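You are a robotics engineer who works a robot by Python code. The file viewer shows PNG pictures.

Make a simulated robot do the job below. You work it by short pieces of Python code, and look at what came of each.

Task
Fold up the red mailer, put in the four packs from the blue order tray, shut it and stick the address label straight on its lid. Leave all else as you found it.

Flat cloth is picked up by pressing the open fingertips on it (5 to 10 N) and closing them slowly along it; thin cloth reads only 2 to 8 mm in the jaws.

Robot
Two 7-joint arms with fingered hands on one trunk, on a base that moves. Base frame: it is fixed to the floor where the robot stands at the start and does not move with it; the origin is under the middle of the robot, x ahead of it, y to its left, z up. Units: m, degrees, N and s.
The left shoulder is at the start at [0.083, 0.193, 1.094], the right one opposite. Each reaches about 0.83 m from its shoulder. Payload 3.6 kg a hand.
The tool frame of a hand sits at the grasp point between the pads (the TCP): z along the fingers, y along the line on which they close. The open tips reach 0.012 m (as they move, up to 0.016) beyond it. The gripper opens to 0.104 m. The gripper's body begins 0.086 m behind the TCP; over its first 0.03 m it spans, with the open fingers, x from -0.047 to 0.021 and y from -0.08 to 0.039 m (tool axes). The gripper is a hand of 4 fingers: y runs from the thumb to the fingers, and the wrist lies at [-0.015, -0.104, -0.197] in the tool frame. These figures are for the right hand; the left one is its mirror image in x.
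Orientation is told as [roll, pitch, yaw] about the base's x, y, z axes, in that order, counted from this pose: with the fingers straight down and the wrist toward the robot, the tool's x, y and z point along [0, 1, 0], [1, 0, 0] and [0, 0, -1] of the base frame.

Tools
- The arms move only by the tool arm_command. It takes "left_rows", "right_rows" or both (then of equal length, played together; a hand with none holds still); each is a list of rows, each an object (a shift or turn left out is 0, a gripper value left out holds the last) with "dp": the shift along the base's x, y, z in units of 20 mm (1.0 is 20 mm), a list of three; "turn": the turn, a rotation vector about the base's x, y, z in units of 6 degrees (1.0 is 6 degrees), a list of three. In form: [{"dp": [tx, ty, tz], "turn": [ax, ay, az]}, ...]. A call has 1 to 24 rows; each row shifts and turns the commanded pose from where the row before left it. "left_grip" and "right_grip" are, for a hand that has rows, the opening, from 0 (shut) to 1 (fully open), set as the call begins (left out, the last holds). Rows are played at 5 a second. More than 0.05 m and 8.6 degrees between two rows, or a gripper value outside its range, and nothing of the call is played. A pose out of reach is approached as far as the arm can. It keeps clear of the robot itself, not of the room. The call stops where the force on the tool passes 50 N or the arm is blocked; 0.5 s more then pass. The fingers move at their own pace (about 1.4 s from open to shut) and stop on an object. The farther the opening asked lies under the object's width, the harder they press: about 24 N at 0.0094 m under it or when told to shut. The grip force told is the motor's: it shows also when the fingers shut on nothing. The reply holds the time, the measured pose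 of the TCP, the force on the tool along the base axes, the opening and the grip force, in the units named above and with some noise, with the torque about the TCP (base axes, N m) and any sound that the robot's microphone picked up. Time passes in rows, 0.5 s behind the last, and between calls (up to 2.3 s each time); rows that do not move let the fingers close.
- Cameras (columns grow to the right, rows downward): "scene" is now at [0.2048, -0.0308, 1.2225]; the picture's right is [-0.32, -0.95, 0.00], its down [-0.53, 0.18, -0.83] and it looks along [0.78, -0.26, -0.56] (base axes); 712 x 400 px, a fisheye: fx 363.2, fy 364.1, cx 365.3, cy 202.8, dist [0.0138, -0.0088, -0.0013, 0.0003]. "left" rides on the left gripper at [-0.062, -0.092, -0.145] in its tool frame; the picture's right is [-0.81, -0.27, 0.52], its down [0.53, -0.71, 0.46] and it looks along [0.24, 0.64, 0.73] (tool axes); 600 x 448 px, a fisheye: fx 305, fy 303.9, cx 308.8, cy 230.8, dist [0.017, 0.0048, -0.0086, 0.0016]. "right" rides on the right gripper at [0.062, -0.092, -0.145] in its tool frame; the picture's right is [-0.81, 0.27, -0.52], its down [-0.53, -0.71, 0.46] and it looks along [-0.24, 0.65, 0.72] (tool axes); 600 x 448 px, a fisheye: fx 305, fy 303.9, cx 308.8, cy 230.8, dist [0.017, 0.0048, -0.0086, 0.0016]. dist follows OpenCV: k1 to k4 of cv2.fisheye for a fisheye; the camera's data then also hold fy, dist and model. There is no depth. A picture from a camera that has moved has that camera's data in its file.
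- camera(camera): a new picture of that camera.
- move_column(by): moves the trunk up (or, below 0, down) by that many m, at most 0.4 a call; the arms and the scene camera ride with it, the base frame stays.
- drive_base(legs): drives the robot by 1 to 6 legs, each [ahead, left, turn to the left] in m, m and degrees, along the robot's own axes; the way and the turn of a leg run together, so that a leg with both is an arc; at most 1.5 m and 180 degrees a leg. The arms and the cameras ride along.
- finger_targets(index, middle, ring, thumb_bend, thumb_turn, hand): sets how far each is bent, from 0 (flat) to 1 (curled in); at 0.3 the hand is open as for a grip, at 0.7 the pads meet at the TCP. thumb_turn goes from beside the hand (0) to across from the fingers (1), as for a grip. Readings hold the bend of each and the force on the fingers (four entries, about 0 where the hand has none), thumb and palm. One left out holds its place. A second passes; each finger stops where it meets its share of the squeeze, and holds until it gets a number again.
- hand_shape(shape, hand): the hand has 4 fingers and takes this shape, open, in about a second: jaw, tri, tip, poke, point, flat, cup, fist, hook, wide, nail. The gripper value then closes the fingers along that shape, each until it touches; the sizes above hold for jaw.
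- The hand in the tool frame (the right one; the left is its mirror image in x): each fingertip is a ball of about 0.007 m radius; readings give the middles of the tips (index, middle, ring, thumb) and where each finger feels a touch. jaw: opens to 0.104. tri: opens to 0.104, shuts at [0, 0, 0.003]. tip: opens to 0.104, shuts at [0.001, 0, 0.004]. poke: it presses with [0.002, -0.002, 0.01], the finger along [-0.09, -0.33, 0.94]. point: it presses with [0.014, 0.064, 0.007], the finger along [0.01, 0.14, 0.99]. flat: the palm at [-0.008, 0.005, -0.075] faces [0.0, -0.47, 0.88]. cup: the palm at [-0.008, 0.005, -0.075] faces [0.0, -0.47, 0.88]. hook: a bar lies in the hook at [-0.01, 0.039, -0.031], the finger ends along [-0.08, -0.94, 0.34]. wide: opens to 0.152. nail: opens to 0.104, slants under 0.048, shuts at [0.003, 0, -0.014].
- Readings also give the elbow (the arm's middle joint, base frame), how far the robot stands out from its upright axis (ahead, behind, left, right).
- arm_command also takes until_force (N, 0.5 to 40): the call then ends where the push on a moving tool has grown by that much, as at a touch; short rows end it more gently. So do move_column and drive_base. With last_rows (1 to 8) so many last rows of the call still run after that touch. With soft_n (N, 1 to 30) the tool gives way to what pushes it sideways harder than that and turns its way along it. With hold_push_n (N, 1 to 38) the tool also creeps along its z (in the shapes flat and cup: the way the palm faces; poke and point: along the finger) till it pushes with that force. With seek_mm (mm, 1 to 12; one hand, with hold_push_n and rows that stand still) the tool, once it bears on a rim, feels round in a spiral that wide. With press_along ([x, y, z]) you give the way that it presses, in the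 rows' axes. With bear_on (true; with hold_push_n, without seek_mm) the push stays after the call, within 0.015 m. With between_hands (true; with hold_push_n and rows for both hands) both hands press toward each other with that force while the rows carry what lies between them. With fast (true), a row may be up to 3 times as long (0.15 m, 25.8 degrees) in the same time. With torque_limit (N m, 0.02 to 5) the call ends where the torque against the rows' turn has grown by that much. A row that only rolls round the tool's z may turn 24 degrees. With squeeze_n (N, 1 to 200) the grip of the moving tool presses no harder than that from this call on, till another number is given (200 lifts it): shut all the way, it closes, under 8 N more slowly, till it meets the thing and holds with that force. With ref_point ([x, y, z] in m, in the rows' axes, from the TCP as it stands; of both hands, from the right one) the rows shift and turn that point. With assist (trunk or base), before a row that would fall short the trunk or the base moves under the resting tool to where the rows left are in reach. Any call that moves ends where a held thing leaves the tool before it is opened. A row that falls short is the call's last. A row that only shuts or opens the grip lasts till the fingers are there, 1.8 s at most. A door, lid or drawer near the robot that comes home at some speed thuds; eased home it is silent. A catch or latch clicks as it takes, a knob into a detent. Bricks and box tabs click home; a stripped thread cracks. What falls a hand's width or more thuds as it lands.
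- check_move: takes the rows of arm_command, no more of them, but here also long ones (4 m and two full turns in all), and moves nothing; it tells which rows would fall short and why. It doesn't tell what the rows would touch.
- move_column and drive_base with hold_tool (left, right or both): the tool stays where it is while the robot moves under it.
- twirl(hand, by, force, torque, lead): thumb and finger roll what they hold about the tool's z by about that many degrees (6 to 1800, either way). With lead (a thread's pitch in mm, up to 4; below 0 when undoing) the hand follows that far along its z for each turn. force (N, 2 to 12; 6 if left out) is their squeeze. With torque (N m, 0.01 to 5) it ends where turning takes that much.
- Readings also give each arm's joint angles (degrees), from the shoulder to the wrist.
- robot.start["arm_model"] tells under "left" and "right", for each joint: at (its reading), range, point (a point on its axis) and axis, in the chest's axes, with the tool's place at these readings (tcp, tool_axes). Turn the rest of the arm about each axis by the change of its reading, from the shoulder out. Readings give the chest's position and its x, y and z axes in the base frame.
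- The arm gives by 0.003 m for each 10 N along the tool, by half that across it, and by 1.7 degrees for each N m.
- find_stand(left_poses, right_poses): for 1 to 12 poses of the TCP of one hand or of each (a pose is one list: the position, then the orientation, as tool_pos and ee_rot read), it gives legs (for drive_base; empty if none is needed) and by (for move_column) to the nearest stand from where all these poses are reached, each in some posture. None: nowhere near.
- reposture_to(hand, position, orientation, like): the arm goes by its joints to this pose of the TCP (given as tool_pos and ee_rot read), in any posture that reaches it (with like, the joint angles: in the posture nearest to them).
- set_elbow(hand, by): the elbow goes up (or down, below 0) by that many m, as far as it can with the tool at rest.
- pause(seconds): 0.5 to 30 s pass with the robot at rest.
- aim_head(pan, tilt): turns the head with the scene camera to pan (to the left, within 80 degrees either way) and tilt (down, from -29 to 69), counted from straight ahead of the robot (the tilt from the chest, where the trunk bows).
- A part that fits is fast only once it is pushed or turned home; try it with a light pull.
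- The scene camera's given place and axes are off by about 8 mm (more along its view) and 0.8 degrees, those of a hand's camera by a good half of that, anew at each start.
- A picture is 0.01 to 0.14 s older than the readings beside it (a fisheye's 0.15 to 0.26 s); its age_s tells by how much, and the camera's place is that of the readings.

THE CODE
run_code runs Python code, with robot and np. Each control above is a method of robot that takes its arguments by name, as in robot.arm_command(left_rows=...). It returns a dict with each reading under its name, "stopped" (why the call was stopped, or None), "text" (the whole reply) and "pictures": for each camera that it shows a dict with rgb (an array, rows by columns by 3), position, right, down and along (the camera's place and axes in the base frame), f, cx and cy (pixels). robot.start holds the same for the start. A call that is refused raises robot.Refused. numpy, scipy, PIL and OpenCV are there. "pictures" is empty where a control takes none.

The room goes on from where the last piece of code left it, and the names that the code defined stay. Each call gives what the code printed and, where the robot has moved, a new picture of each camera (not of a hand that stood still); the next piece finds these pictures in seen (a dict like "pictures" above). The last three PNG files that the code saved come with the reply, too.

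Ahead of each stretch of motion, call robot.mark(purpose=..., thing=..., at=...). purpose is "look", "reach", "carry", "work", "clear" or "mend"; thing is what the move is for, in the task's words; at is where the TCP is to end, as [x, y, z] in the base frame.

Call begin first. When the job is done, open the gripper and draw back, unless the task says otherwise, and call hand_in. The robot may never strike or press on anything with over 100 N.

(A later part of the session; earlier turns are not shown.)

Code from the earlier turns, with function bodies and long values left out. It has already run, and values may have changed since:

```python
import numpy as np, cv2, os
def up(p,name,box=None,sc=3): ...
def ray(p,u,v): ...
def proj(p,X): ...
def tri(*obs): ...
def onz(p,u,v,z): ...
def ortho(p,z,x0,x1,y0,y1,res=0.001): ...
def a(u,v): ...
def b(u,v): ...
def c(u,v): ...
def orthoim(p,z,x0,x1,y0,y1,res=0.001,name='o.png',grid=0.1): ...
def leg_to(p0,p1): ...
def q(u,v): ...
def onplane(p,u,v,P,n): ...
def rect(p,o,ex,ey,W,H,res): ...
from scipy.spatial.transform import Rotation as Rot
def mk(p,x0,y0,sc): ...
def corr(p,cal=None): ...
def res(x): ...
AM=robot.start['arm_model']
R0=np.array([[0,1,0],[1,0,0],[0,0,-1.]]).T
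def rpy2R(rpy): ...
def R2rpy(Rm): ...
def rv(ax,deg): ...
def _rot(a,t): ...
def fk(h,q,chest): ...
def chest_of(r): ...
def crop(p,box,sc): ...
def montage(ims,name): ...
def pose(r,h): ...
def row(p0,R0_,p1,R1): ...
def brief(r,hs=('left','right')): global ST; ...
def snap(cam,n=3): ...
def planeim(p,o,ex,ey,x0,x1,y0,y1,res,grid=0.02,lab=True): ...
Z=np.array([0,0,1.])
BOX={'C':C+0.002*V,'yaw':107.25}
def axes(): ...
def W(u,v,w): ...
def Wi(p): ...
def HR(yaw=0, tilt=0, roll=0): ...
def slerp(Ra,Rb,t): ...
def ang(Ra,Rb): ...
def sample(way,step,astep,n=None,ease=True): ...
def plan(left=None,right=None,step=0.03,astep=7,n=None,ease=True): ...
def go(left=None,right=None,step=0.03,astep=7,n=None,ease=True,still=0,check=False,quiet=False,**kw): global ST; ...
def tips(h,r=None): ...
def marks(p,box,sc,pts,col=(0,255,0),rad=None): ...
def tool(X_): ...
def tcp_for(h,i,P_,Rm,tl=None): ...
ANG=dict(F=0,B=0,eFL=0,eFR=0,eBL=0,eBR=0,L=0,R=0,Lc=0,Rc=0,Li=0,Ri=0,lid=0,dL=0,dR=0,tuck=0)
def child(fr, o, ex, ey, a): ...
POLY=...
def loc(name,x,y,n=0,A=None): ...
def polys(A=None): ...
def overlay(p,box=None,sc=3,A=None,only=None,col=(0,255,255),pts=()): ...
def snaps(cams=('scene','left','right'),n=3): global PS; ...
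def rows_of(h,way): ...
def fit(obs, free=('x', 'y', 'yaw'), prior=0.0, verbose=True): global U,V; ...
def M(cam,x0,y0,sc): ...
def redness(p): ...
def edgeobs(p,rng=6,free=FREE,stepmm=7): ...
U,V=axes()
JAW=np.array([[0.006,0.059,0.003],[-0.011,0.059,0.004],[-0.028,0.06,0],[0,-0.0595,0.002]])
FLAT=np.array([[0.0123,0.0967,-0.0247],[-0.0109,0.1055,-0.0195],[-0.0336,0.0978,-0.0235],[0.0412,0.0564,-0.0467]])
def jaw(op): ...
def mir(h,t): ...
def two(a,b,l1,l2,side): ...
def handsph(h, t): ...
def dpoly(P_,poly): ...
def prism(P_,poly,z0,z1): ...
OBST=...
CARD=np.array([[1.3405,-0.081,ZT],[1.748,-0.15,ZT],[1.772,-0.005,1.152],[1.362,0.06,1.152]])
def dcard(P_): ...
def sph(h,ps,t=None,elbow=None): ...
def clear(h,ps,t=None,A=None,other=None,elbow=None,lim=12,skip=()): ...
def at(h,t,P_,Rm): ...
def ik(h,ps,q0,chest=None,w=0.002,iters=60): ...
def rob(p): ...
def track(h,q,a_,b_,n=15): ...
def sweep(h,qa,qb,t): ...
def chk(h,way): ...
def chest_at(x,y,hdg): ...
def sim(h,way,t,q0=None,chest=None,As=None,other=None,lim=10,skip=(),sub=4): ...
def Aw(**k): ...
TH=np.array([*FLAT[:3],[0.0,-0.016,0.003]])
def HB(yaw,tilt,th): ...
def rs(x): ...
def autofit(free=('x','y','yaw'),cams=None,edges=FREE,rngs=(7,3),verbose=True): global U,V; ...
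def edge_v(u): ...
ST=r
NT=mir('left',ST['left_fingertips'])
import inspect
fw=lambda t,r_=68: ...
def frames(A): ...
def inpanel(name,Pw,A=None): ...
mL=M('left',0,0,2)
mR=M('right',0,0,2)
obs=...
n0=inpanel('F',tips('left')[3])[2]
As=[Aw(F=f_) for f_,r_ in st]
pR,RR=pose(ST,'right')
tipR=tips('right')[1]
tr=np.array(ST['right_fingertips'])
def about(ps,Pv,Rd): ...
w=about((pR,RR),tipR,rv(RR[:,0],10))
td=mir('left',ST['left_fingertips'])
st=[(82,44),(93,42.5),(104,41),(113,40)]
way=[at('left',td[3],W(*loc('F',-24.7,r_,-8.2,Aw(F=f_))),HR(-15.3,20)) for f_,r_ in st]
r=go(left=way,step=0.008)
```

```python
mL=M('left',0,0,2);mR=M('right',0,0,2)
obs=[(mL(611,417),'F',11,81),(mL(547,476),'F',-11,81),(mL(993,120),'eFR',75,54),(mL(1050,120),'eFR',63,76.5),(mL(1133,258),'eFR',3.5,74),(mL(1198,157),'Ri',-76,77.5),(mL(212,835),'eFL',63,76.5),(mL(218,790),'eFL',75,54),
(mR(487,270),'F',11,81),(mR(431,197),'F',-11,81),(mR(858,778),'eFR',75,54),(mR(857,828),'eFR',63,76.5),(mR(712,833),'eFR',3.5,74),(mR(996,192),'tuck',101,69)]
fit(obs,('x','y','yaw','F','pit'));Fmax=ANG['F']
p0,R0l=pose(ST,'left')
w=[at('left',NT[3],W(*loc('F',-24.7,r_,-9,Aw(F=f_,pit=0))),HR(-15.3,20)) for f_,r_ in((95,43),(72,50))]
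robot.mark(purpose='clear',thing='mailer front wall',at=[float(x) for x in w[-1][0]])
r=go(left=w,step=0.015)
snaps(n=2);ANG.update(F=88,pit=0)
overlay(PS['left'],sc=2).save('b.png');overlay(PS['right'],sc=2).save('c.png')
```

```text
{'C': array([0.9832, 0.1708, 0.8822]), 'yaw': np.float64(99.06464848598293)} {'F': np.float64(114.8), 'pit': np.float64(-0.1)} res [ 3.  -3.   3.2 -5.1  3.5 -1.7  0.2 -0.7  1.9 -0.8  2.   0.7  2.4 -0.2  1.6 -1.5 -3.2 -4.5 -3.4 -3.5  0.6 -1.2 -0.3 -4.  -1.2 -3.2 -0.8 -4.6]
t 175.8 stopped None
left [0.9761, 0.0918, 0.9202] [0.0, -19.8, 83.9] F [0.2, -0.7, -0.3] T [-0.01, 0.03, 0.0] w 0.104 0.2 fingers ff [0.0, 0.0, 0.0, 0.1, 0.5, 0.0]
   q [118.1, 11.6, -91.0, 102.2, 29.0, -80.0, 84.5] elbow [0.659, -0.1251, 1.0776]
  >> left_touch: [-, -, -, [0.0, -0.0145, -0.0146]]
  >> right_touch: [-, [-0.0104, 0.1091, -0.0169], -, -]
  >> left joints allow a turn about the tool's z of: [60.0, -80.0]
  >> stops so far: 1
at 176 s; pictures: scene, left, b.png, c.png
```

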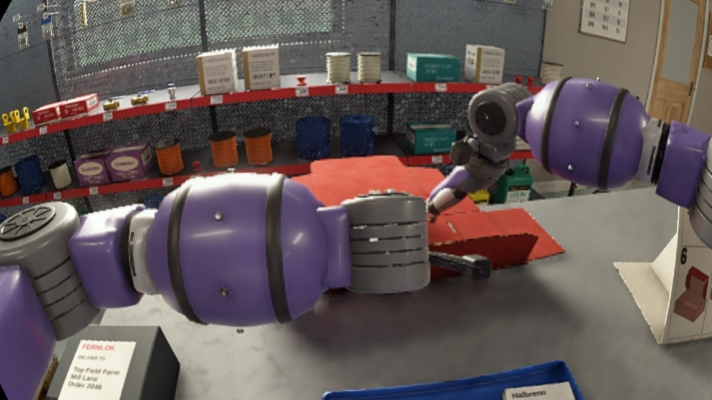

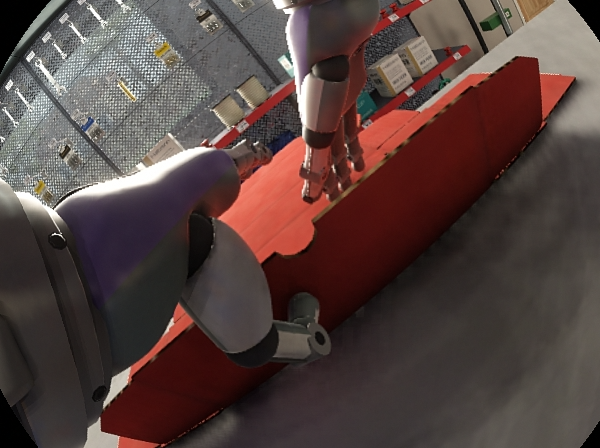

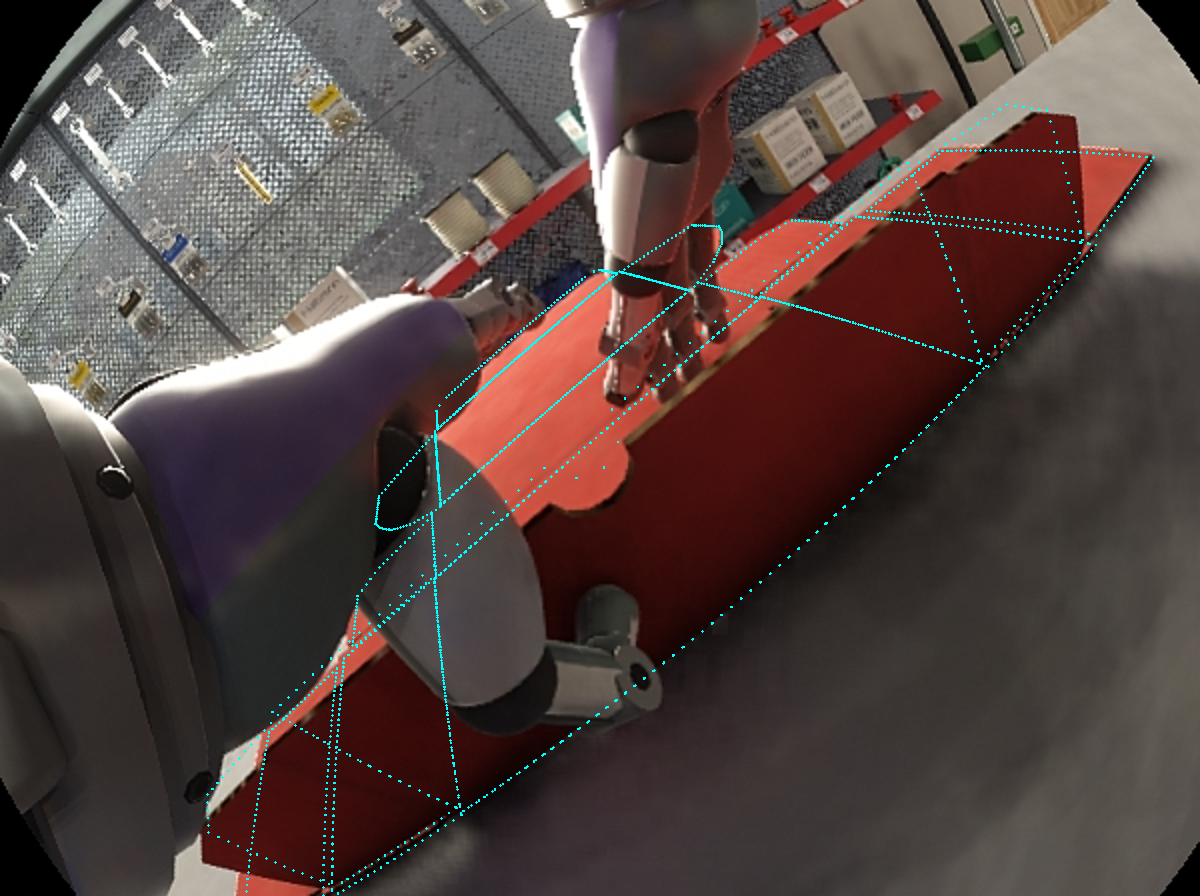

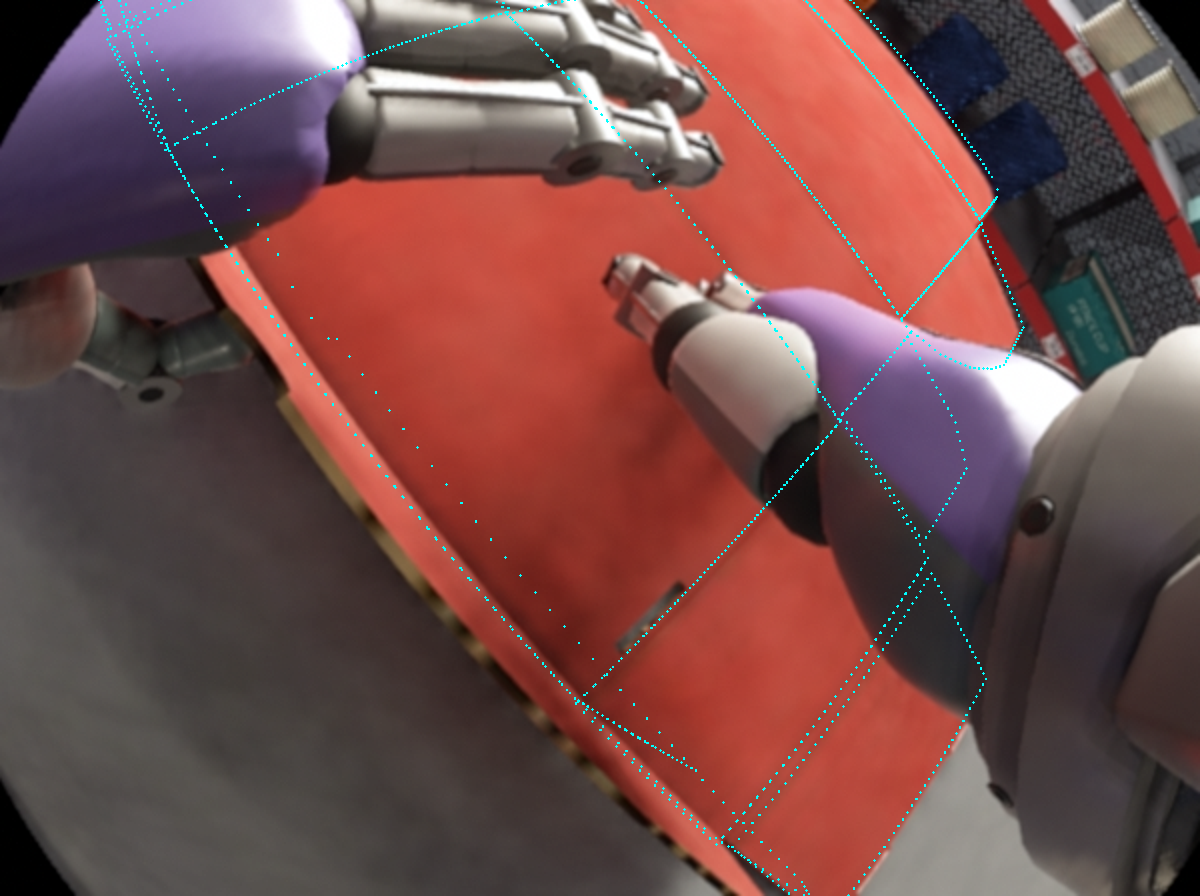

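```python
mL=M('left',0,0,2);mR=M('right',0,0,2)
obs=[(mL(627,443),'F',11,81),(mL(552,505),'F',-11,81),(mL(1035,113),'eFR',75,54),(mL(1075,116),'eFR',63,76.5),(mL(1085,238),'eFR',3.5,74),(mL(1152,156),'Ri',-76,77.5),(mL(202,860),'eFL',63,76.5),(mL(204,824),'eFL',75,54),
(mR(287,396),'F',11,81),(mR(620,650),'base',119,-60),(mR(683,586),'base',119,-26),(mR(725,888),'F',(0,81),(122,81))]
fit(obs,('x','y','yaw','F','pit'));print(inpanel('F',tips('left')[3]).round(1))
ANG['pit']=0
pR,RR=pose(ST,'right');tipR=tips('right')[1];tr=np.array(ST['right_fingertips'])
for d,yw in((0,0),(5,0),(8,0),(5,10),(5,20)):
    w=about((pR,RR),tipR,rv(Z,yw)@rv(RR[:,0],d))
    print(d,yw,np.round(R2rpy(w[1]),1),clear('right',w,tr,A=Aw(F=137),lim=20),chk('right',[w]))
st=[(80,56),(95,55),(110,54),(124,53),(135,52)]
As=[Aw(F=f_) for f_,r_ in st]
way=[at('left',td[3],W(*loc('F',-26,r_,-8.5,A)),HR(-15.3,20)) for i,((f_,r_),A) in enumerate(zip(st,As))]
sim('left',way,td,As=As,other=sph('right',pose(ST,'right'),elbow=ST['right_elbow']),lim=25);
```

```text
{'C': array([0.9831, 0.1711, 0.8822]), 'yaw': np.float64(99.00179161615559)} {'F': np.float64(77.8), 'pit': np.float64(-0.0)} res [ 3.2 -4.7  4.1 -4.1  2.  -2.6 -1.2 -1.2 -1.5  6.4  0.5  0.6  2.7 -1.6  0.5  0.8 -6.1 -6.2 -3.  -1.6 -1.5 -3.  -0.2]
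[-24.2  48.1 -10.9]
0 0 [ -0.6  20.  119. ] {'f1-base': -3, 'f2-base': 5, 'f0-base': 5, 'palm-F': 17, 'f0-F': 17, 'th-F': 5, 'f1-table': -1, 'f2-table': 7, 'f0-table': 7} every row is in reach
5 0 [ -0.6  25.  118.9] {'f1-base': -3, 'f2-base': 5, 'f0-base': 6, 'th-F': 11, 'f1-table': -1, 'f2-table': 7, 'f0-table': 8} every row is in reach
8 0 [ -0.6  28.  118.9] {'f1-base': -3, 'f2-base': 6, 'f0-base': 6, 'th-F': 15, 'f1-table': -1, 'f2-table': 8, 'f0-table': 8} every row is in reach
5 10 [ -0.6  25.  128.9] {'f1-base': -3, 'f2-base': 5, 'f0-base': 6, 'th-F': 8, 'f2-B': 18, 'f1-table': -1, 'f2-table': 7, 'f0-table': 8} every row is in reach
5 20 [ -0.6  25.  138.9] {'f1-base': -3, 'f2-base': 5, 'f0-base': 6, 'th-F': 6, 'f2-B': 15, 'f1-table': -1, 'f2-table': 7, 'f0-table': 8} every row is in reach
0 [119  12 -90 103  30 -80  83] err 0 d 0.422 [ 0.66 -0.13  1.08] {'th-F': -1}
1 [120  12 -90 100  31 -77  82] err 0 d 0.433 [ 0.66 -0.13  1.08] {'th-F': -1}
2 [119  12 -90  96  31 -75  80] err 0 d 0.444 [ 0.66 -0.13  1.08] {'th-F': -1}
3 [119  12 -90  94  31 -73  79] err 0 d 0.454 [ 0.66 -0.13  1.08] {'th-F': -1}
4 [118  11 -90  92  31 -71  78] err 0 d 0.461 [ 0.66 -0.13  1.08] {'th-F': -1}
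at 176 s; pictures: scene
```

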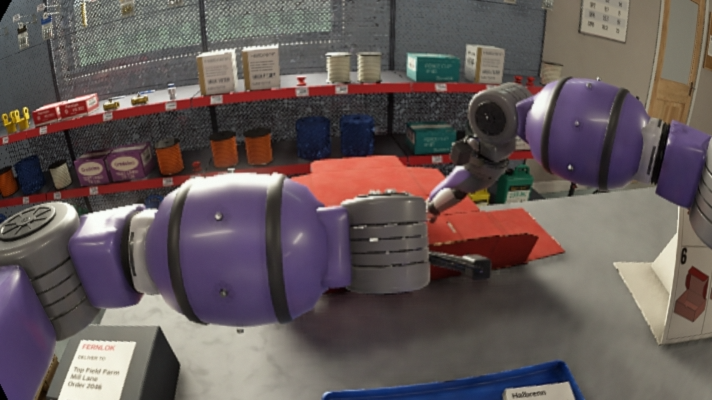

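```python
st=[(85,56),(98,55),(110,53.5),(121,52),(130,51)]
way=[at('left',td[3],W(*loc('F',-26,r_,-8.3,Aw(F=f_))),HR(-15.3,20)) for f_,r_ in st]
robot.mark(purpose='work',thing='mailer front wall',at=[float(x) for x in way[-1][0]])
r=go(left=way,step=0.012)
print(Wi(tips('left')).round(1))
P1=snaps(('left','right'),n=1);ANG.update(F=131)
montage([overlay(PS['left'],sc=1),overlay(PS['right'],sc=1)],'a.png')
w=[at('left',NT[3],W(*loc('F',-30,r_,-9,Aw(F=f_))),HR(-15.3,20)) for f_,r_ in((110,54),(90,60),(74,70))]
robot.mark(purpose='clear',thing='mailer front wall',at=[float(x) for x in w[-1][0]])
r=go(left=w,step=0.02)
snaps(n=2);ANG.update(F=89)
overlay(PS['left'],sc=2).save('b.png');overlay(PS['right'],sc=2).save('c.png')
```

```text
t 177.5 stopped None
left [0.9661, 0.1379, 0.9246] [-0.2, -19.8, 83.4] F [0.6, -4.6, 1.2] T [-0.04, 0.02, 0.05] w 0.1051 2.6 fingers ff [0.0, 0.0, 0.1, 0.1, 5.6, 0.1]
   q [118.6, 11.5, -90.1, 92.6, 31.0, -71.8, 78.6] elbow [0.6606, -0.1228, 1.0764]
  >> left_touch: [-, -, -, [-0.0003, -0.0173, -0.0069]]
  >> right_touch: [-, [-0.0115, 0.1092, -0.0177], -, -]
  >> left joints allow a turn about the tool's z of: [50.0, -60.0]
  >> stops so far: 1
[[ 11.7  45.5  98.9]
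 [ -7.6  62.4  95.7]
 [-31.7  58.4  97.8]
 [-26.5 -56.4  48.5]]
t 178.9 stopped None
left [0.9701, 0.0829, 0.937] [0.4, -20.1, 83.9] F [-0.7, 0.2, -0.2] T [0.0, 0.01, -0.01] w 0.1037 0.1 fingers ff [0.0, 0.0, 0.1, 0.1, 0.0, 0.0]
   q [120.8, 12.9, -90.6, 105.2, 31.2, -81.7, 84.8] elbow [0.6516, -0.1252, 1.09]
  >> right_touch: [-, [-0.0108, 0.1089, -0.0172], -, -]
  >> left joints allow a turn about the tool's z of: [160.0, -80.0]
  >> stops so far: 1
at 179 s; pictures: scene, left, a.png, b.png, c.png
```

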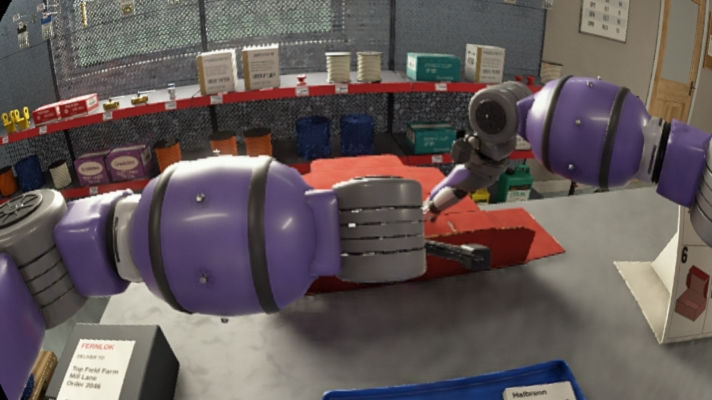

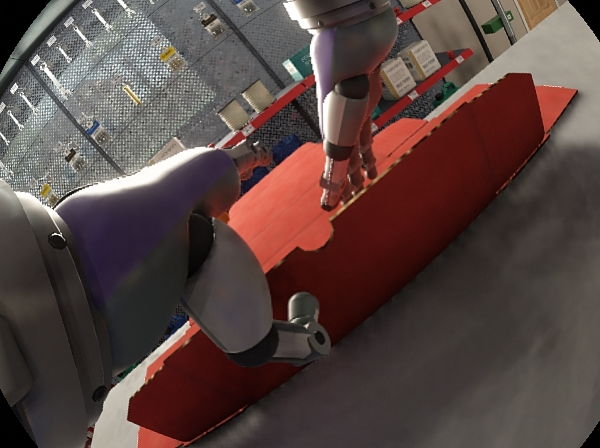

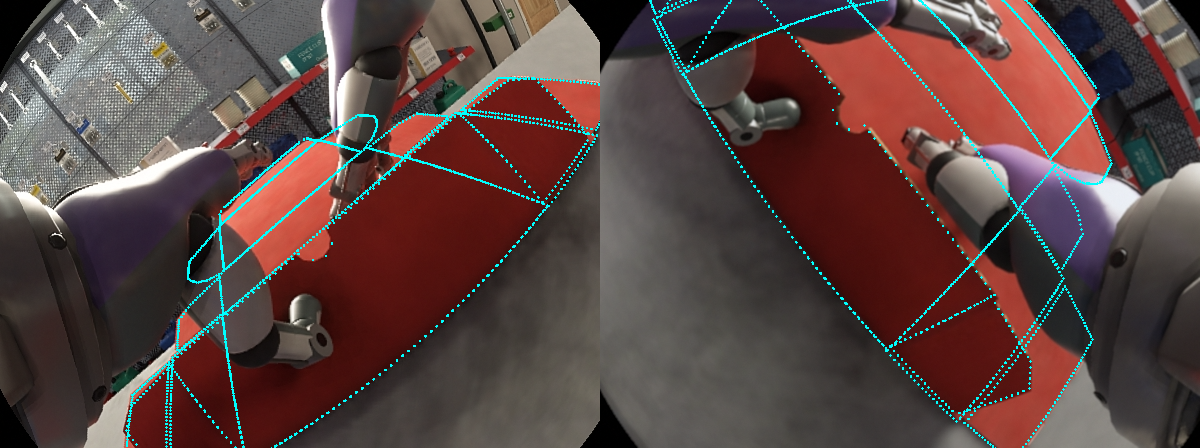

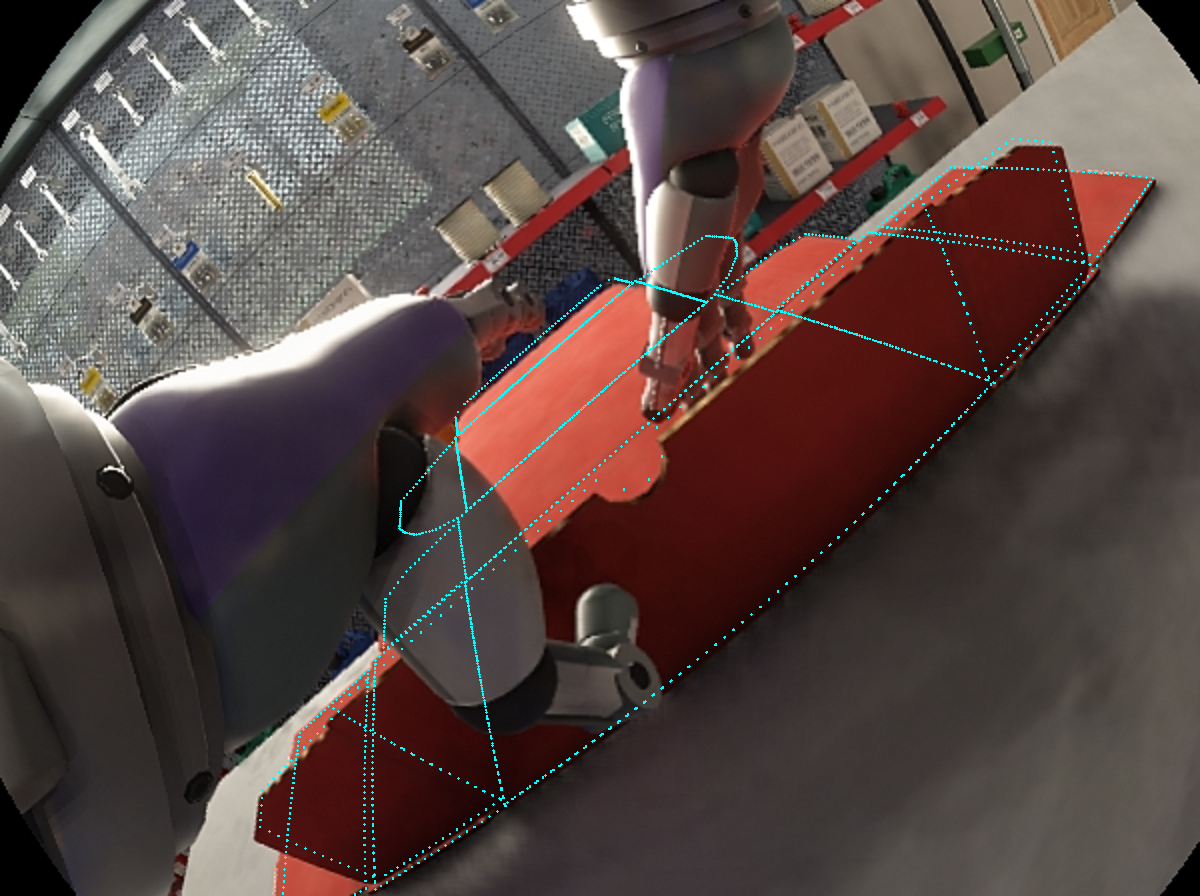

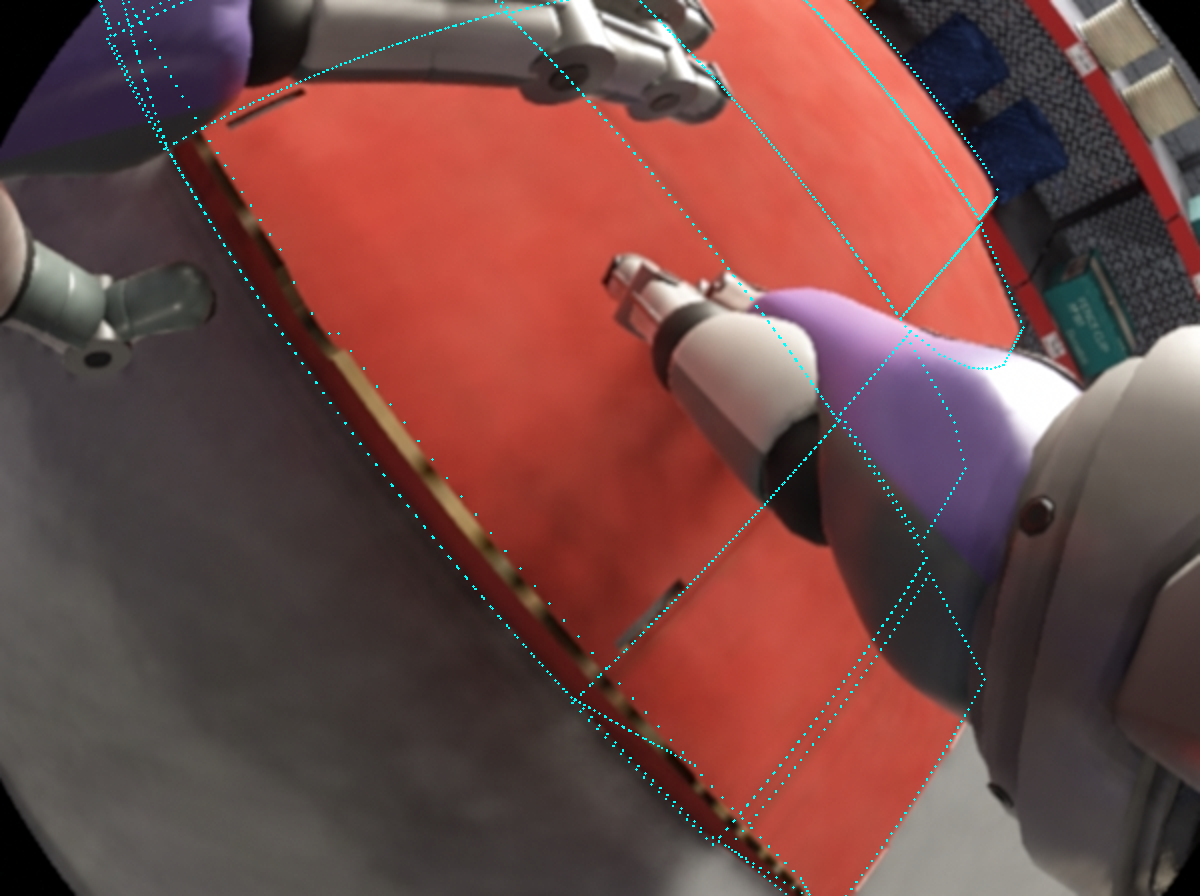

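```python
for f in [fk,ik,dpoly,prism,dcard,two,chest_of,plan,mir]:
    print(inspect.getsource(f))
print(OBST,CARD)
mL=M('left',0,0,2);mR=M('right',0,0,2)
obs=[(mL(662,441),'F',11,81),(mL(594,494),'F',-11,81),(mL(1017,146),'eFR',75,54),(mL(1062,147),'eFR',63,76.5),(mL(1088,263),'eFR',3.5,74),(mL(1156,181),'Ri',-76,77.5),(mL(254,838),'eFL',63,76.5),(mL(258,800),'eFL',75,54),
(mR(336,350),'F',11,81),(mR(620,645),'base',119,-60),(mR(683,584),'base',119,-26),(mR(229,126),'base',-119,-60),(mR(304,92),'base',-119,-26),(mR(805,893),'F',(0,81),(122,81))]
fit(obs,('x','y','yaw','F'))
pl,Rl=pose(ST,'left')
X=tri([mL(637,678),mR(97,358)]);X=X[0] if isinstance(X,tuple) else X;print('IP hub',mir('left',(X-pl)@Rl).round(4))
X=tri([mL(608,610),mR(190,290)]);X=X[0] if isinstance(X,tuple) else X;print('tip',mir('left',(X-pl)@Rl).round(4),ST['left_fingertips'])
print([(j['range']) for j in robot.start['arm_model']['left']['joints']] if 'joints' in robot.start['arm_model']['left'] else robot.start['arm_model']['left'])
```

```text
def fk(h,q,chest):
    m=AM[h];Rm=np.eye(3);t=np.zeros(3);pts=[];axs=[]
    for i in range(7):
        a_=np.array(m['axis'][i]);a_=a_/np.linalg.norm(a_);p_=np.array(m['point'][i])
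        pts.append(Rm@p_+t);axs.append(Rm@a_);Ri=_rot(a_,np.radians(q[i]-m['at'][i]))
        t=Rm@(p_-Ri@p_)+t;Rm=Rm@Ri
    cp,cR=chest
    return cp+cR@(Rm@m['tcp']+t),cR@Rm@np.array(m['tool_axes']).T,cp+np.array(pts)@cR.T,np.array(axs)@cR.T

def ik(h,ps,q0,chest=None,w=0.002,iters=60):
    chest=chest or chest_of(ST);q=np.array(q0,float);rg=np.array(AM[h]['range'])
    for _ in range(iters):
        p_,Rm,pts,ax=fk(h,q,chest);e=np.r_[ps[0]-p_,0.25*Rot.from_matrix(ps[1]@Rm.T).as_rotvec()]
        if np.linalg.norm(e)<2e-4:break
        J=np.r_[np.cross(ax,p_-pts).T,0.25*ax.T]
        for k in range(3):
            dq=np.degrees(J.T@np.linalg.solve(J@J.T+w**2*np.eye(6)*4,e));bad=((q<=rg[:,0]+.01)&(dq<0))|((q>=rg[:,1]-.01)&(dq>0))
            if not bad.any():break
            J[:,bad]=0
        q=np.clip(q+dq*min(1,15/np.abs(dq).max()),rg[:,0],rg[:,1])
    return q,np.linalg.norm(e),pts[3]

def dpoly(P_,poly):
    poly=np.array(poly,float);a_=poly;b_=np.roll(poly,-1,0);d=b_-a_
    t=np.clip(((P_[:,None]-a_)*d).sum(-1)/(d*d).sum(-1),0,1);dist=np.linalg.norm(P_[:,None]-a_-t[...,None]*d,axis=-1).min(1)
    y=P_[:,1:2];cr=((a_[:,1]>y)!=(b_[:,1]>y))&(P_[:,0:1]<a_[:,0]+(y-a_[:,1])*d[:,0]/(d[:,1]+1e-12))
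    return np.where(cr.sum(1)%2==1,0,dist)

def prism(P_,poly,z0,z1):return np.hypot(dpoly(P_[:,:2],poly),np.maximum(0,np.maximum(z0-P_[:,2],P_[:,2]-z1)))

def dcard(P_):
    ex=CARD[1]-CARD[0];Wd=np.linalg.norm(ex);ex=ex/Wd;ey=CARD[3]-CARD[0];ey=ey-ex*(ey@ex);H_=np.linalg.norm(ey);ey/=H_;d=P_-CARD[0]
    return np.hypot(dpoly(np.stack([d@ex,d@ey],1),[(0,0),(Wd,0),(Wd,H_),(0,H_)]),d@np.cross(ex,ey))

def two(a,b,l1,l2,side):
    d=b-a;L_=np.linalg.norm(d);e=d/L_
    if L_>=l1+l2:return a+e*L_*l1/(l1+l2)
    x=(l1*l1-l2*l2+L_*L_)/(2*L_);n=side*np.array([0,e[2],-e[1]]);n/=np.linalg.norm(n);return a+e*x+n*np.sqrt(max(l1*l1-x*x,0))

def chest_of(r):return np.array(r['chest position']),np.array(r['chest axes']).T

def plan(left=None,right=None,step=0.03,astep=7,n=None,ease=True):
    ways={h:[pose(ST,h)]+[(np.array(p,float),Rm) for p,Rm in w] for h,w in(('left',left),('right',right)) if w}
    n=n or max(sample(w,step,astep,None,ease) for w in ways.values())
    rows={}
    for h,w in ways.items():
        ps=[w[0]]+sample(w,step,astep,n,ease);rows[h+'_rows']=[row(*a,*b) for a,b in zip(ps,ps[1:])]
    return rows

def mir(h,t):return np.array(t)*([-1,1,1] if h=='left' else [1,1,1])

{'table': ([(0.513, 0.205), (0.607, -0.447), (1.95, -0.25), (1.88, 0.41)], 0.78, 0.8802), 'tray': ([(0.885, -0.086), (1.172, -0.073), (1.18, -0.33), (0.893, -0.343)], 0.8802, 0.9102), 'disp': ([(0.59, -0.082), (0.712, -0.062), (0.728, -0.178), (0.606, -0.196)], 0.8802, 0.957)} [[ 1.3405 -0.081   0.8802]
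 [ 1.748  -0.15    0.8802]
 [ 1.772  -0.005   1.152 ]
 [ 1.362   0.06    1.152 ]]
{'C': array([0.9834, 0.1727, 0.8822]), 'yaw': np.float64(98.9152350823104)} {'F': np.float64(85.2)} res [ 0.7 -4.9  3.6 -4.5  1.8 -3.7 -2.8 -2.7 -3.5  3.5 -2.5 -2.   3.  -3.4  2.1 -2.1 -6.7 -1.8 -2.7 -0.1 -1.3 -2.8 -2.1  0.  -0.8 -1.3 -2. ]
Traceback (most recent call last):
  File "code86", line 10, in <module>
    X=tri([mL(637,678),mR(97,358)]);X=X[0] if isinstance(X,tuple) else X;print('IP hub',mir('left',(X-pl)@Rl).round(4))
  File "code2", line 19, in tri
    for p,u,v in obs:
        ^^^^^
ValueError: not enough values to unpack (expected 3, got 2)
at 179 s; pictures: none, as the robot has not moved
```

```python
X=tri(mL(637,678),mR(97,358));print(X);X=X[0] if isinstance(X,tuple) else X;print('IP hub',mir('left',(X-pl)@Rl).round(4))
X=tri(mL(608,610),mR(190,290));X=X[0] if isinstance(X,tuple) else X;print('tip',mir('left',(X-pl)@Rl).round(4),ST['left_fingertips'])
print(AM['left']['range'],AM['right']['range'])
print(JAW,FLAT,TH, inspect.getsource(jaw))
```

```text
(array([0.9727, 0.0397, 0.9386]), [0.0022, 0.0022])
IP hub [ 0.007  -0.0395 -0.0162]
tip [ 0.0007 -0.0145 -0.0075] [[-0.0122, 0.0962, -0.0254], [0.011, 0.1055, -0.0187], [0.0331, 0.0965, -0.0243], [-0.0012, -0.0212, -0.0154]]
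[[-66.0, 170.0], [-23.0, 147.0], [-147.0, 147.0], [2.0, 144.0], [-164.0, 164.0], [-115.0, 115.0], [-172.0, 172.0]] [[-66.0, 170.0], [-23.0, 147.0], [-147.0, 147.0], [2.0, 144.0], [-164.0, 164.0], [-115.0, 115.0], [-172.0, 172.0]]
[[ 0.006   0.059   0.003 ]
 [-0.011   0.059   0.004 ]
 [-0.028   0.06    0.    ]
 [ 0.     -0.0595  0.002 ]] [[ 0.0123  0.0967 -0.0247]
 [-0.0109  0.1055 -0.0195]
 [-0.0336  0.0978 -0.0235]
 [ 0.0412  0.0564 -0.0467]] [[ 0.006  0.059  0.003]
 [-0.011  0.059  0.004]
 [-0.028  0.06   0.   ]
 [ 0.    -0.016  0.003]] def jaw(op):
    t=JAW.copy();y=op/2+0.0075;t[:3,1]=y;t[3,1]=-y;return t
at 179 s; pictures: none, as the robot has not moved
```

```python
from scipy.optimize import minimize
from functools import lru_cache
def handsph(h,t):
    S_=[]
    def cap(nm,a,b,ra,rb,n):
        for s in np.linspace(0,1,n):S_.append((nm,np.array(a)*(1-s)+np.array(b)*s,ra*(1-s)+rb*s))
    cap('wrist',(-.015,-.104,-.197),(-.015,-.104,-.197),.048,.048,1);cap('neck',(-.015,-.08,-.165),(-.015,-.052,-.128),.036,.034,3)
    for x in(.005,-.012,-.028):cap('palm',(x,-.025,-.108),(x,.022,-.078),.019,.017,4)
    cap('cam',(.066,-.103,-.157),(.066,-.103,-.157),.024,.024,1);cap('cam',(.055,-.1,-.157),(.02,-.085,-.16),.009,.009,3)
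    for i,x in enumerate((.008,-.011,-.029)):
        m=np.array([x,.031,-.069]);pp=two(m,t[i],.042,.042,1);cap('f%d'%i,m,pp,.01,.009,4);cap('f%d'%i,pp,t[i]+(pp-t[i])*.25,.009,.0075,4);cap('t%d'%i,t[i],t[i],.0072,.0072,1)
    cm=np.array([.003,-.03,-.097])
    if t[3][2]<-.008 and abs(t[3][0])<.01:
        ip=t[3]+[0,-.022,-.005];mc=two(cm,ip,.05,.031,-1);cap('th',cm,mc,.017,.013,4);cap('th',mc,ip,.011,.009,4);cap('th',(ip+t[3])/2,t[3],.008,.008,1)
    else:
        mc=two(cm,t[3],.048,.056,-1);cap('th',cm,mc,.017,.013,4);cap('th',mc,t[3]+(mc-t[3])*.2,.011,.008,5)
    cap('t3',t[3],t[3],.0078,.0078,1)
    return [s[0] for s in S_],mir(h,[s[1] for s in S_]),np.array([s[2] for s in S_])
def dists(c_,r_,f,other=None,near=60):
    Pb=Wi(c_);out={}
    for k,(O,X_,Y_,N) in f.items():
        d=Pb-O;out[k]=np.hypot(dpoly(np.stack([d@X_,d@Y_],1),POLY[k]),np.maximum(0,np.abs(d@N+1)-1))-r_*1e3
    for k,(poly,z0,z1) in OBST.items():out[k]=(prism(c_,poly,z0,z1)-r_)*1e3
    out['card']=(dcard(c_)-r_)*1e3-20
    if other is not None:out['hand']=(np.linalg.norm(c_[:,None]-other[1],axis=-1)-r_[:,None]-other[2]).min(1)*1e3
    return out
def best(h,t,k,Pw,Rg,A,q0=None,other=None,marg=10,wR=1.0,touch=(),extra=None,Rprev=None,dmax=.585,tries=1,seed=0):
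    # orientation near Rg with tip k at Pw that keeps clear; returns pose, q, cost
    nm,c0,r0=handsph(h,t);nm=np.array(nm);f=frames(A);chest=chest_of(ST);q0=np.array(q0 if q0 is not None else ST[h+'_joint angles'],float)
    tk=t[k] if np.ndim(k)==0 else np.array(k);sh=fk(h,q0,chest)[2][1];el0=ik(h,at(h,tk,Pw,Rg),q0)[2];mask=np.r_[[not any(n==x for x in touch) for n in nm],[True]*6]
    S6=np.array([.2,.35,.5,.65,.8,1])[:,None];r_=np.r_[r0,.052,.062,.06,.05,.048,.055]
    def cost(x,el):
        Rm=Rot.from_rotvec(np.radians(x)).as_matrix()@Rg;p,_=at(h,tk,Pw,Rm);c_=p+c0@Rm.T;c_=np.r_[c_,c_[0]+(el-c_[0])*S6]
        D=np.min(list(dists(c_,r_,f,other).values()),0)[mask];mg=np.where(r_[mask]>.02,marg*2,marg)
        J=(np.maximum(0,mg-D)**2).sum()+wR*(x@x)/100+(max(0,np.linalg.norm(c_[0]-sh)-dmax)*1e3)**2
        return J+(extra(p,Rm) if extra else 0)
    rs=np.random.RandomState(seed);B_=None
    for i in range(tries):
        x=rs.randn(3)*25*(i>0);el=el0
        for it in range(2):
            s=minimize(cost,x,args=(el,),method='Nelder-Mead',options=dict(initial_simplex=x+np.r_[np.zeros((1,3)),np.eye(3)*12],xatol=.7,fatol=.5,maxfev=120));x=s.x
            ps=at(h,tk,Pw,Rot.from_rotvec(np.radians(x)).as_matrix()@Rg);q,e,el=ik(h,ps,q0)
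        J=s.fun+(e*1e3)**2
        if B_ is None or J<B_[2]:B_=(ps,q,J)
    return B_
def hr(Rm):
    e=Rot.from_matrix(rv(Z,-BOX['yaw'])@Rm@R0.T).as_euler('ZXY',degrees=True);return np.round([e[0],-e[2],e[1]]).astype(int)
print(hr(HR(-20,16,5)))
ANG.update(F=86,pit=0,B=0)
oR=sph('right',pose(ST,'right'),elbow=ST['right_elbow'])
import time;t0=time.time()
def AB(th):
    d=min(th,25)/25;return Aw(B=th,lid=12*d,dL=12*d)
Rg=HR(-45,25);q=None;way=[];As=[]
for th in(0,12,25,40,55,70,85,95):
    A=AB(th);ps,q,J=best('left',NT,3,W(*loc('dL',55,40,-10,A)),Rg,A,q,other=oR,touch=('t3',),marg=7);Rg=rv(U,10)@ps[1];way.append(ps);As.append(A);print(th,hr(ps[1]),round(J),Wi(ps[0]).round(),clear('right',pose(ST,'right'),A=A,lim=15,skip=('base','table','F')))
print(time.time()-t0)
sim('left',way,NT,As=As,other=oR,lim=12);
```

```text
[-20  16   5]
0 [-18  44  -1] 4233 [-148.  244.   -6.] {}
12 [-23  48  21] 2571 [-144.  240.   35.] {}
25 [-19  58  32] 333 [-143.  223.   77.] {}
40 [-33  56  53] 376 [-136.  197.  103.] {}
55 [-26  22  51] 1680 [-148.  177.  116.] {}
70 [-8 38 55] 6339 [-151.  144.  135.] {}
85 [24 72 45] 27116 [-154.  106.  150.] {}
95 [-12  44 -44] 3241 [-154.   85.  137.] {}
8.598509073257446
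0 [107  -3 -78  11 -97  -4 172] err 34 d 0.636 [ 0.74 -0.13  1.03] {'arm-eFL': 1, 'th-eBL': 5, 'th-dL': 1, 't3-dL': 0, 'arm-disp': 12}
1 [ 112   -3 -106   12  -90  -10  172] err 19 d 0.622 [ 0.74 -0.13  1.04] {'arm-eFL': 8, 'th-dL': 0, 't3-dL': 0}
2 [108   3 -78  26 -87 -13 128] err 0 d 0.598 [ 0.71 -0.13  1.03] {'th-dL': -2, 't3-dL': 0}
3 [ 116   14  -95   44 -104  -12  140] err 0 d 0.579 [ 0.65 -0.13  1.06] {'th-dL': -2, 't3-dL': 0}
4 [ 115   -3  -59   36 -164   47  172] err 20 d 0.579 [ 0.73 -0.12  1.07] {'f1-lid': -8, 'f2-lid': -6, 'palm-lid': 10, 'f0-lid': -6, 'f1-dL': 7, 'f2-dL': 0, 'palm-dL': 11, 'th-dL': -7, 't3-dL': 0}
5 [ 113    6  -60   56 -164   56  172] err 71 d 0.544 [ 0.69 -0.12  1.06] {'f1-lid': -4, 'f2-lid': -7, 'palm-lid': 1, 'f0-lid': -6, 'f1-dL': 4, 'f2-dL': -3, 'palm-dL': 3, 'th-dL': -8, 't3-dL': 0}
6 [ 103   20  -50   81 -164   51  172] err 160 d 0.519 [ 0.61 -0.15  1.02] {'cam-F': 7, 'wrist-F': 9, 'f1-lid': -6, 'f2-lid': -9, 'palm-lid': 1, 'f0-lid': -5, 'f2-tuck': 10, 'f1-dL': 0, 'f2-dL': -9, 'palm-dL': 6, 'f0-dL': 10, 'th-dL': -8, 't3-dL': 0, 'arm-disp': 4}
7 [  81  -23   23   84 -164   55  172] err 53 d 0.459 [ 0.81 -0.19  0.93] {'palm-dL': 6, 'th-dL': -7, 't3-dL': 0, 'arm-table': -8}
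at 179 s; pictures: none, as the robot has not moved
```

```python
BOXNOW=dict(C=BOX['C'].copy(),yaw=BOX['yaw'])
def setbox(C,yaw):
    global U,V
    BOX['C']=np.array([C[0],C[1],0.8822]);BOX['yaw']=yaw;U,V=axes()
setbox((0.96,0.095),99)
print([round(edge_v(u)) for u in(-200,-150,0,150)])
FT=NT.copy();FT[:3]=JAW[:3]
def Rpan(name,A):
    f0=frames({k:0 for k in ANG})[name];f1=frames(A)[name];Bm=np.array([U,V,Z]).T
    return Bm@np.array(f1[1:]).T@np.array(f0[1:])@Bm.T
def AB(th):
    d=min(th,25)/25;return Aw(B=th,lid=14*d,dL=12*d)
tab=[(0,-45,35,0),(12,-48,38,0),(25,-52,42,0),(40,-60,46,0),(55,-68,50,0),(70,-78,55,0),(85,-88,60,0),(100,-95,65,0),(115,-100,70,0),(131,-105,75,0)]
As=[AB(t[0]) for t in tab]
way=[at('left',FT[3],W(*loc('dL',58,40,-10,A)),Rpan('dL',A)@HR(*t[1:])) for t,A in zip(tab,As)]
for q0 in([110,10,-90,50,30,30,85],[110,10,-90,50,-150,-30,-95],[110,10,-90,50,100,30,0]):
    q,e,el=ik('left',way[0],q0);print('start',q.round(),e)
    sim('left',way,FT,q0=q,As=As,lim=10)
```

```text
[180, 180, 180, 180]
start [ 112.    1. -127.    3.   23.   40.   92.] 0.01003587940574797
0 [ 118    5 -144   17   48   35   83] err 18 d 0.611 [ 0.71 -0.13  1.02] {'th-dL': 0, 't3-dL': 0, 'th-table': 4, 'arm-disp': 4}
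1 [ 121   18 -121   41   58   26   33] err 0 d 0.582 [ 0.63 -0.14  1.08] {'th-dL': 2, 't3-dL': 0}
2 [ 115   28 -102   57   62   26   -7] err 0 d 0.555 [ 0.58 -0.16  1.06] {'cam-Lc': 9, 'cam-Li': 7, 'th-dL': 4, 't3-dL': 0, 'cam-table': 9}
3 [ 116   30 -103   60   53   39  -12] err 0 d 0.550 [ 0.57 -0.17  1.06] {'cam-Li': 2, 'th-dL': 5, 't3-dL': 0, 'cam-table': 4}
4 [ 118   33 -105   63   45   48  -19] err 0 d 0.543 [ 0.55 -0.17  1.07] {'cam-Li': 5, 'th-dL': 6, 't3-dL': 0, 'cam-table': 7}
5 [ 122   37 -108   67   35   54  -26] err 0 d 0.533 [ 0.54 -0.18  1.09] {'th-dL': 7, 't3-dL': 0}
6 [ 127   41 -112   75   26   53  -34] err 0 d 0.511 [ 0.52 -0.2   1.11] {'th-dL': 8, 't3-dL': 0}
7 [ 130   46 -114   85   17   49  -43] err 0 d 0.482 [ 0.5  -0.22  1.12] {'th-dL': 9, 't3-dL': 0}
8 [ 131   50 -115   94   10   42  -53] err 0 d 0.450 [ 0.48 -0.24  1.12] {'f2-F': 9, 'f2-eFL': 9, 'th-dL': 9, 't3-dL': 0}
9 [ 130   54 -117  104    2   31  -64] err 0 d 0.416 [ 0.47 -0.25  1.12] {'t2-F': 5, 'f1-F': 4, 'f2-F': -7, 'f1-eFL': -3, 'f2-eFL': -6, 'palm-eFL': -14, 'f0-eFL': 10, 'th-dL': 10, 't3-dL': 0}
start [ 112.    1. -132.    3. -152.  -40.  -88.] 0.01067172684537375
0 [ 118    5 -144   17 -132  -35  -97] err 18 d 0.611 [ 0.71 -0.13  1.02] {'th-dL': 0, 't3-dL': 0, 'th-table': 4, 'arm-disp': 4}
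1 [ 121   18 -121   41 -122  -26 -147] err 0 d 0.582 [ 0.63 -0.14  1.07] {'th-dL': 2, 't3-dL': 0}
2 [ 105   28  -81   57 -149  -19 -171] err 0 d 0.555 [ 0.58 -0.17  1.02] {'cam-Lc': 9, 'cam-Li': 7, 'th-dL': 4, 't3-dL': 0, 'cam-table': 9, 'arm-disp': -3}
3 [ 103   30  -75   59 -164  -32 -172] err 4 d 0.550 [ 0.57 -0.18  1.01] {'cam-Li': 2, 'th-dL': 5, 't3-dL': 0, 'cam-table': 4, 'arm-disp': -8}
4 [ 112   32  -86   56 -164  -47 -172] err 39 d 0.543 [ 0.56 -0.17  1.05] {'cam-Li': 5, 'th-dL': 6, 't3-dL': 0, 'cam-table': 7}
5 [ 123   32 -100   53 -164  -60 -172] err 78 d 0.533 [ 0.56 -0.17  1.1 ] {'th-dL': 7, 't3-dL': 0}
6 [ 137   34 -115   63 -164  -59 -172] err 123 d 0.511 [ 0.55 -0.18  1.16] {'th-dL': 8, 't3-dL': 0}
7 [ 155   35 -130   83 -164  -46 -172] err 172 d 0.482 [ 0.54 -0.21  1.23] {'th-dL': 9, 't3-dL': 0}
8 [ 170   28 -139  102 -164  -25 -172] err 215 d 0.450 [ 0.58 -0.24  1.29] {'f2-F': 9, 'f2-eFL': 9, 'th-dL': 9, 't3-dL': 0}
9 [ 170   -1 -140  130 -164   46 -172] err 247 d 0.416 [ 0.73 -0.2   1.31] {'t2-F': 5, 'f1-F': 4, 'f2-F': -7, 'f1-eFL': -3, 'f2-eFL': -6, 'palm-eFL': -14, 'f0-eFL': 10, 'th-dL': 10, 't3-dL': 0}
start [ 118.    5. -144.   17.   48.   35.   83.] 0.018278345049323623
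0 [ 118    5 -144   17   48   35   83] err 18 d 0.611 [ 0.71 -0.13  1.02] {'th-dL': 0, 't3-dL': 0, 'th-table': 4, 'arm-disp': 4}
1 [ 121   18 -121   41   58   26   33] err 0 d 0.582 [ 0.63 -0.14  1.08] {'th-dL': 2, 't3-dL': 0}
2 [ 115   28 -102   57   62   26   -7] err 0 d 0.555 [ 0.58 -0.16  1.06] {'cam-Lc': 9, 'cam-Li': 7, 'th-dL': 4, 't3-dL': 0, 'cam-table': 9}
3 [ 116   30 -103   60   53   39  -12] err 0 d 0.550 [ 0.57 -0.17  1.06] {'cam-Li': 2, 'th-dL': 5, 't3-dL': 0, 'cam-table': 4}
4 [ 118   33 -105   63   45   48  -19] err 0 d 0.543 [ 0.55 -0.17  1.07] {'cam-Li': 5, 'th-dL': 6, 't3-dL': 0, 'cam-table': 7}
5 [ 122   37 -108   67   35   54  -26] err 0 d 0.533 [ 0.54 -0.18  1.09] {'th-dL': 7, 't3-dL': 0}
6 [ 127   41 -112   75   26   53  -34] err 0 d 0.511 [ 0.52 -0.2   1.11] {'th-dL': 8, 't3-dL': 0}
7 [ 130   46 -114   85   17   49  -43] err 0 d 0.482 [ 0.5  -0.22  1.12] {'th-dL': 9, 't3-dL': 0}
8 [ 131   50 -115   94   10   42  -53] err 0 d 0.450 [ 0.48 -0.24  1.12] {'f2-F': 9, 'f2-eFL': 9, 'th-dL': 9, 't3-dL': 0}
9 [ 130   54 -117  104    2   31  -64] err 0 d 0.416 [ 0.47 -0.25  1.12] {'t2-F': 5, 'f1-F': 4, 'f2-F': -7, 'f1-eFL': -3, 'f2-eFL': -6, 'palm-eFL': -14, 'f0-eFL': 10, 'th-dL': 10, 't3-dL': 0}
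at 179 s; pictures: none, as the robot has not moved
```

```python
print([l for l in ST['text'].split('\n') if l.startswith(('trunk','robot','stands','chest'))])
print(fk('left',ST['left_joint angles'],chest_of(ST))[2][1],fk('right',ST['right_joint angles'],chest_of(ST))[2][1])
p,Rm=way[0]
for dy in(0,0.03):
    print(robot.find_stand(left_poses=[[float(x) for x in np.r_[p+[0,dy,0],R2rpy(Rm)]]])['text'].split('\n')[0])
    print(chk('left',[(p+[0,dy,0],Rm)]))
```

```text
['trunk travel left (down, up): [-0.332, 0.205]', 'robot x, y, heading: [0.9265, -0.4891, 95.6]', 'stands out: [0.722, 0.279, 0.283, 0.449]', 'chest position: [0.9207, -0.4286, 1.1111]', 'chest axes: [[-0.0882, 0.838, -0.5384], [-0.9945, -0.1051, -0.0006], [-0.0571, 0.5354, 0.8427]]']
[ 0.7274 -0.4321  1.1002] [ 1.1105 -0.3916  1.1004]
legs: []
left hand would fall short: row 1 (row 1: the arm is stretched; short by 0.008 m and 1.0 degrees; the last pose is in reach with the trunk moved by -0.05 m; with assist the robot looks for a place from which the rows are in reach)
legs: [[0.45, 0.525, 0.0], [0.0, 0.0, -30.0]]
left hand would fall short: row 1 (row 1: joint 3 at its end (1 is at the shoulder); short by 0.036 m and 4.0 degrees; the last pose is in reach with the trunk moved by -0.15 m; with assist the robot looks for a place from which the rows are in reach)
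at 179 s; pictures: scene
```

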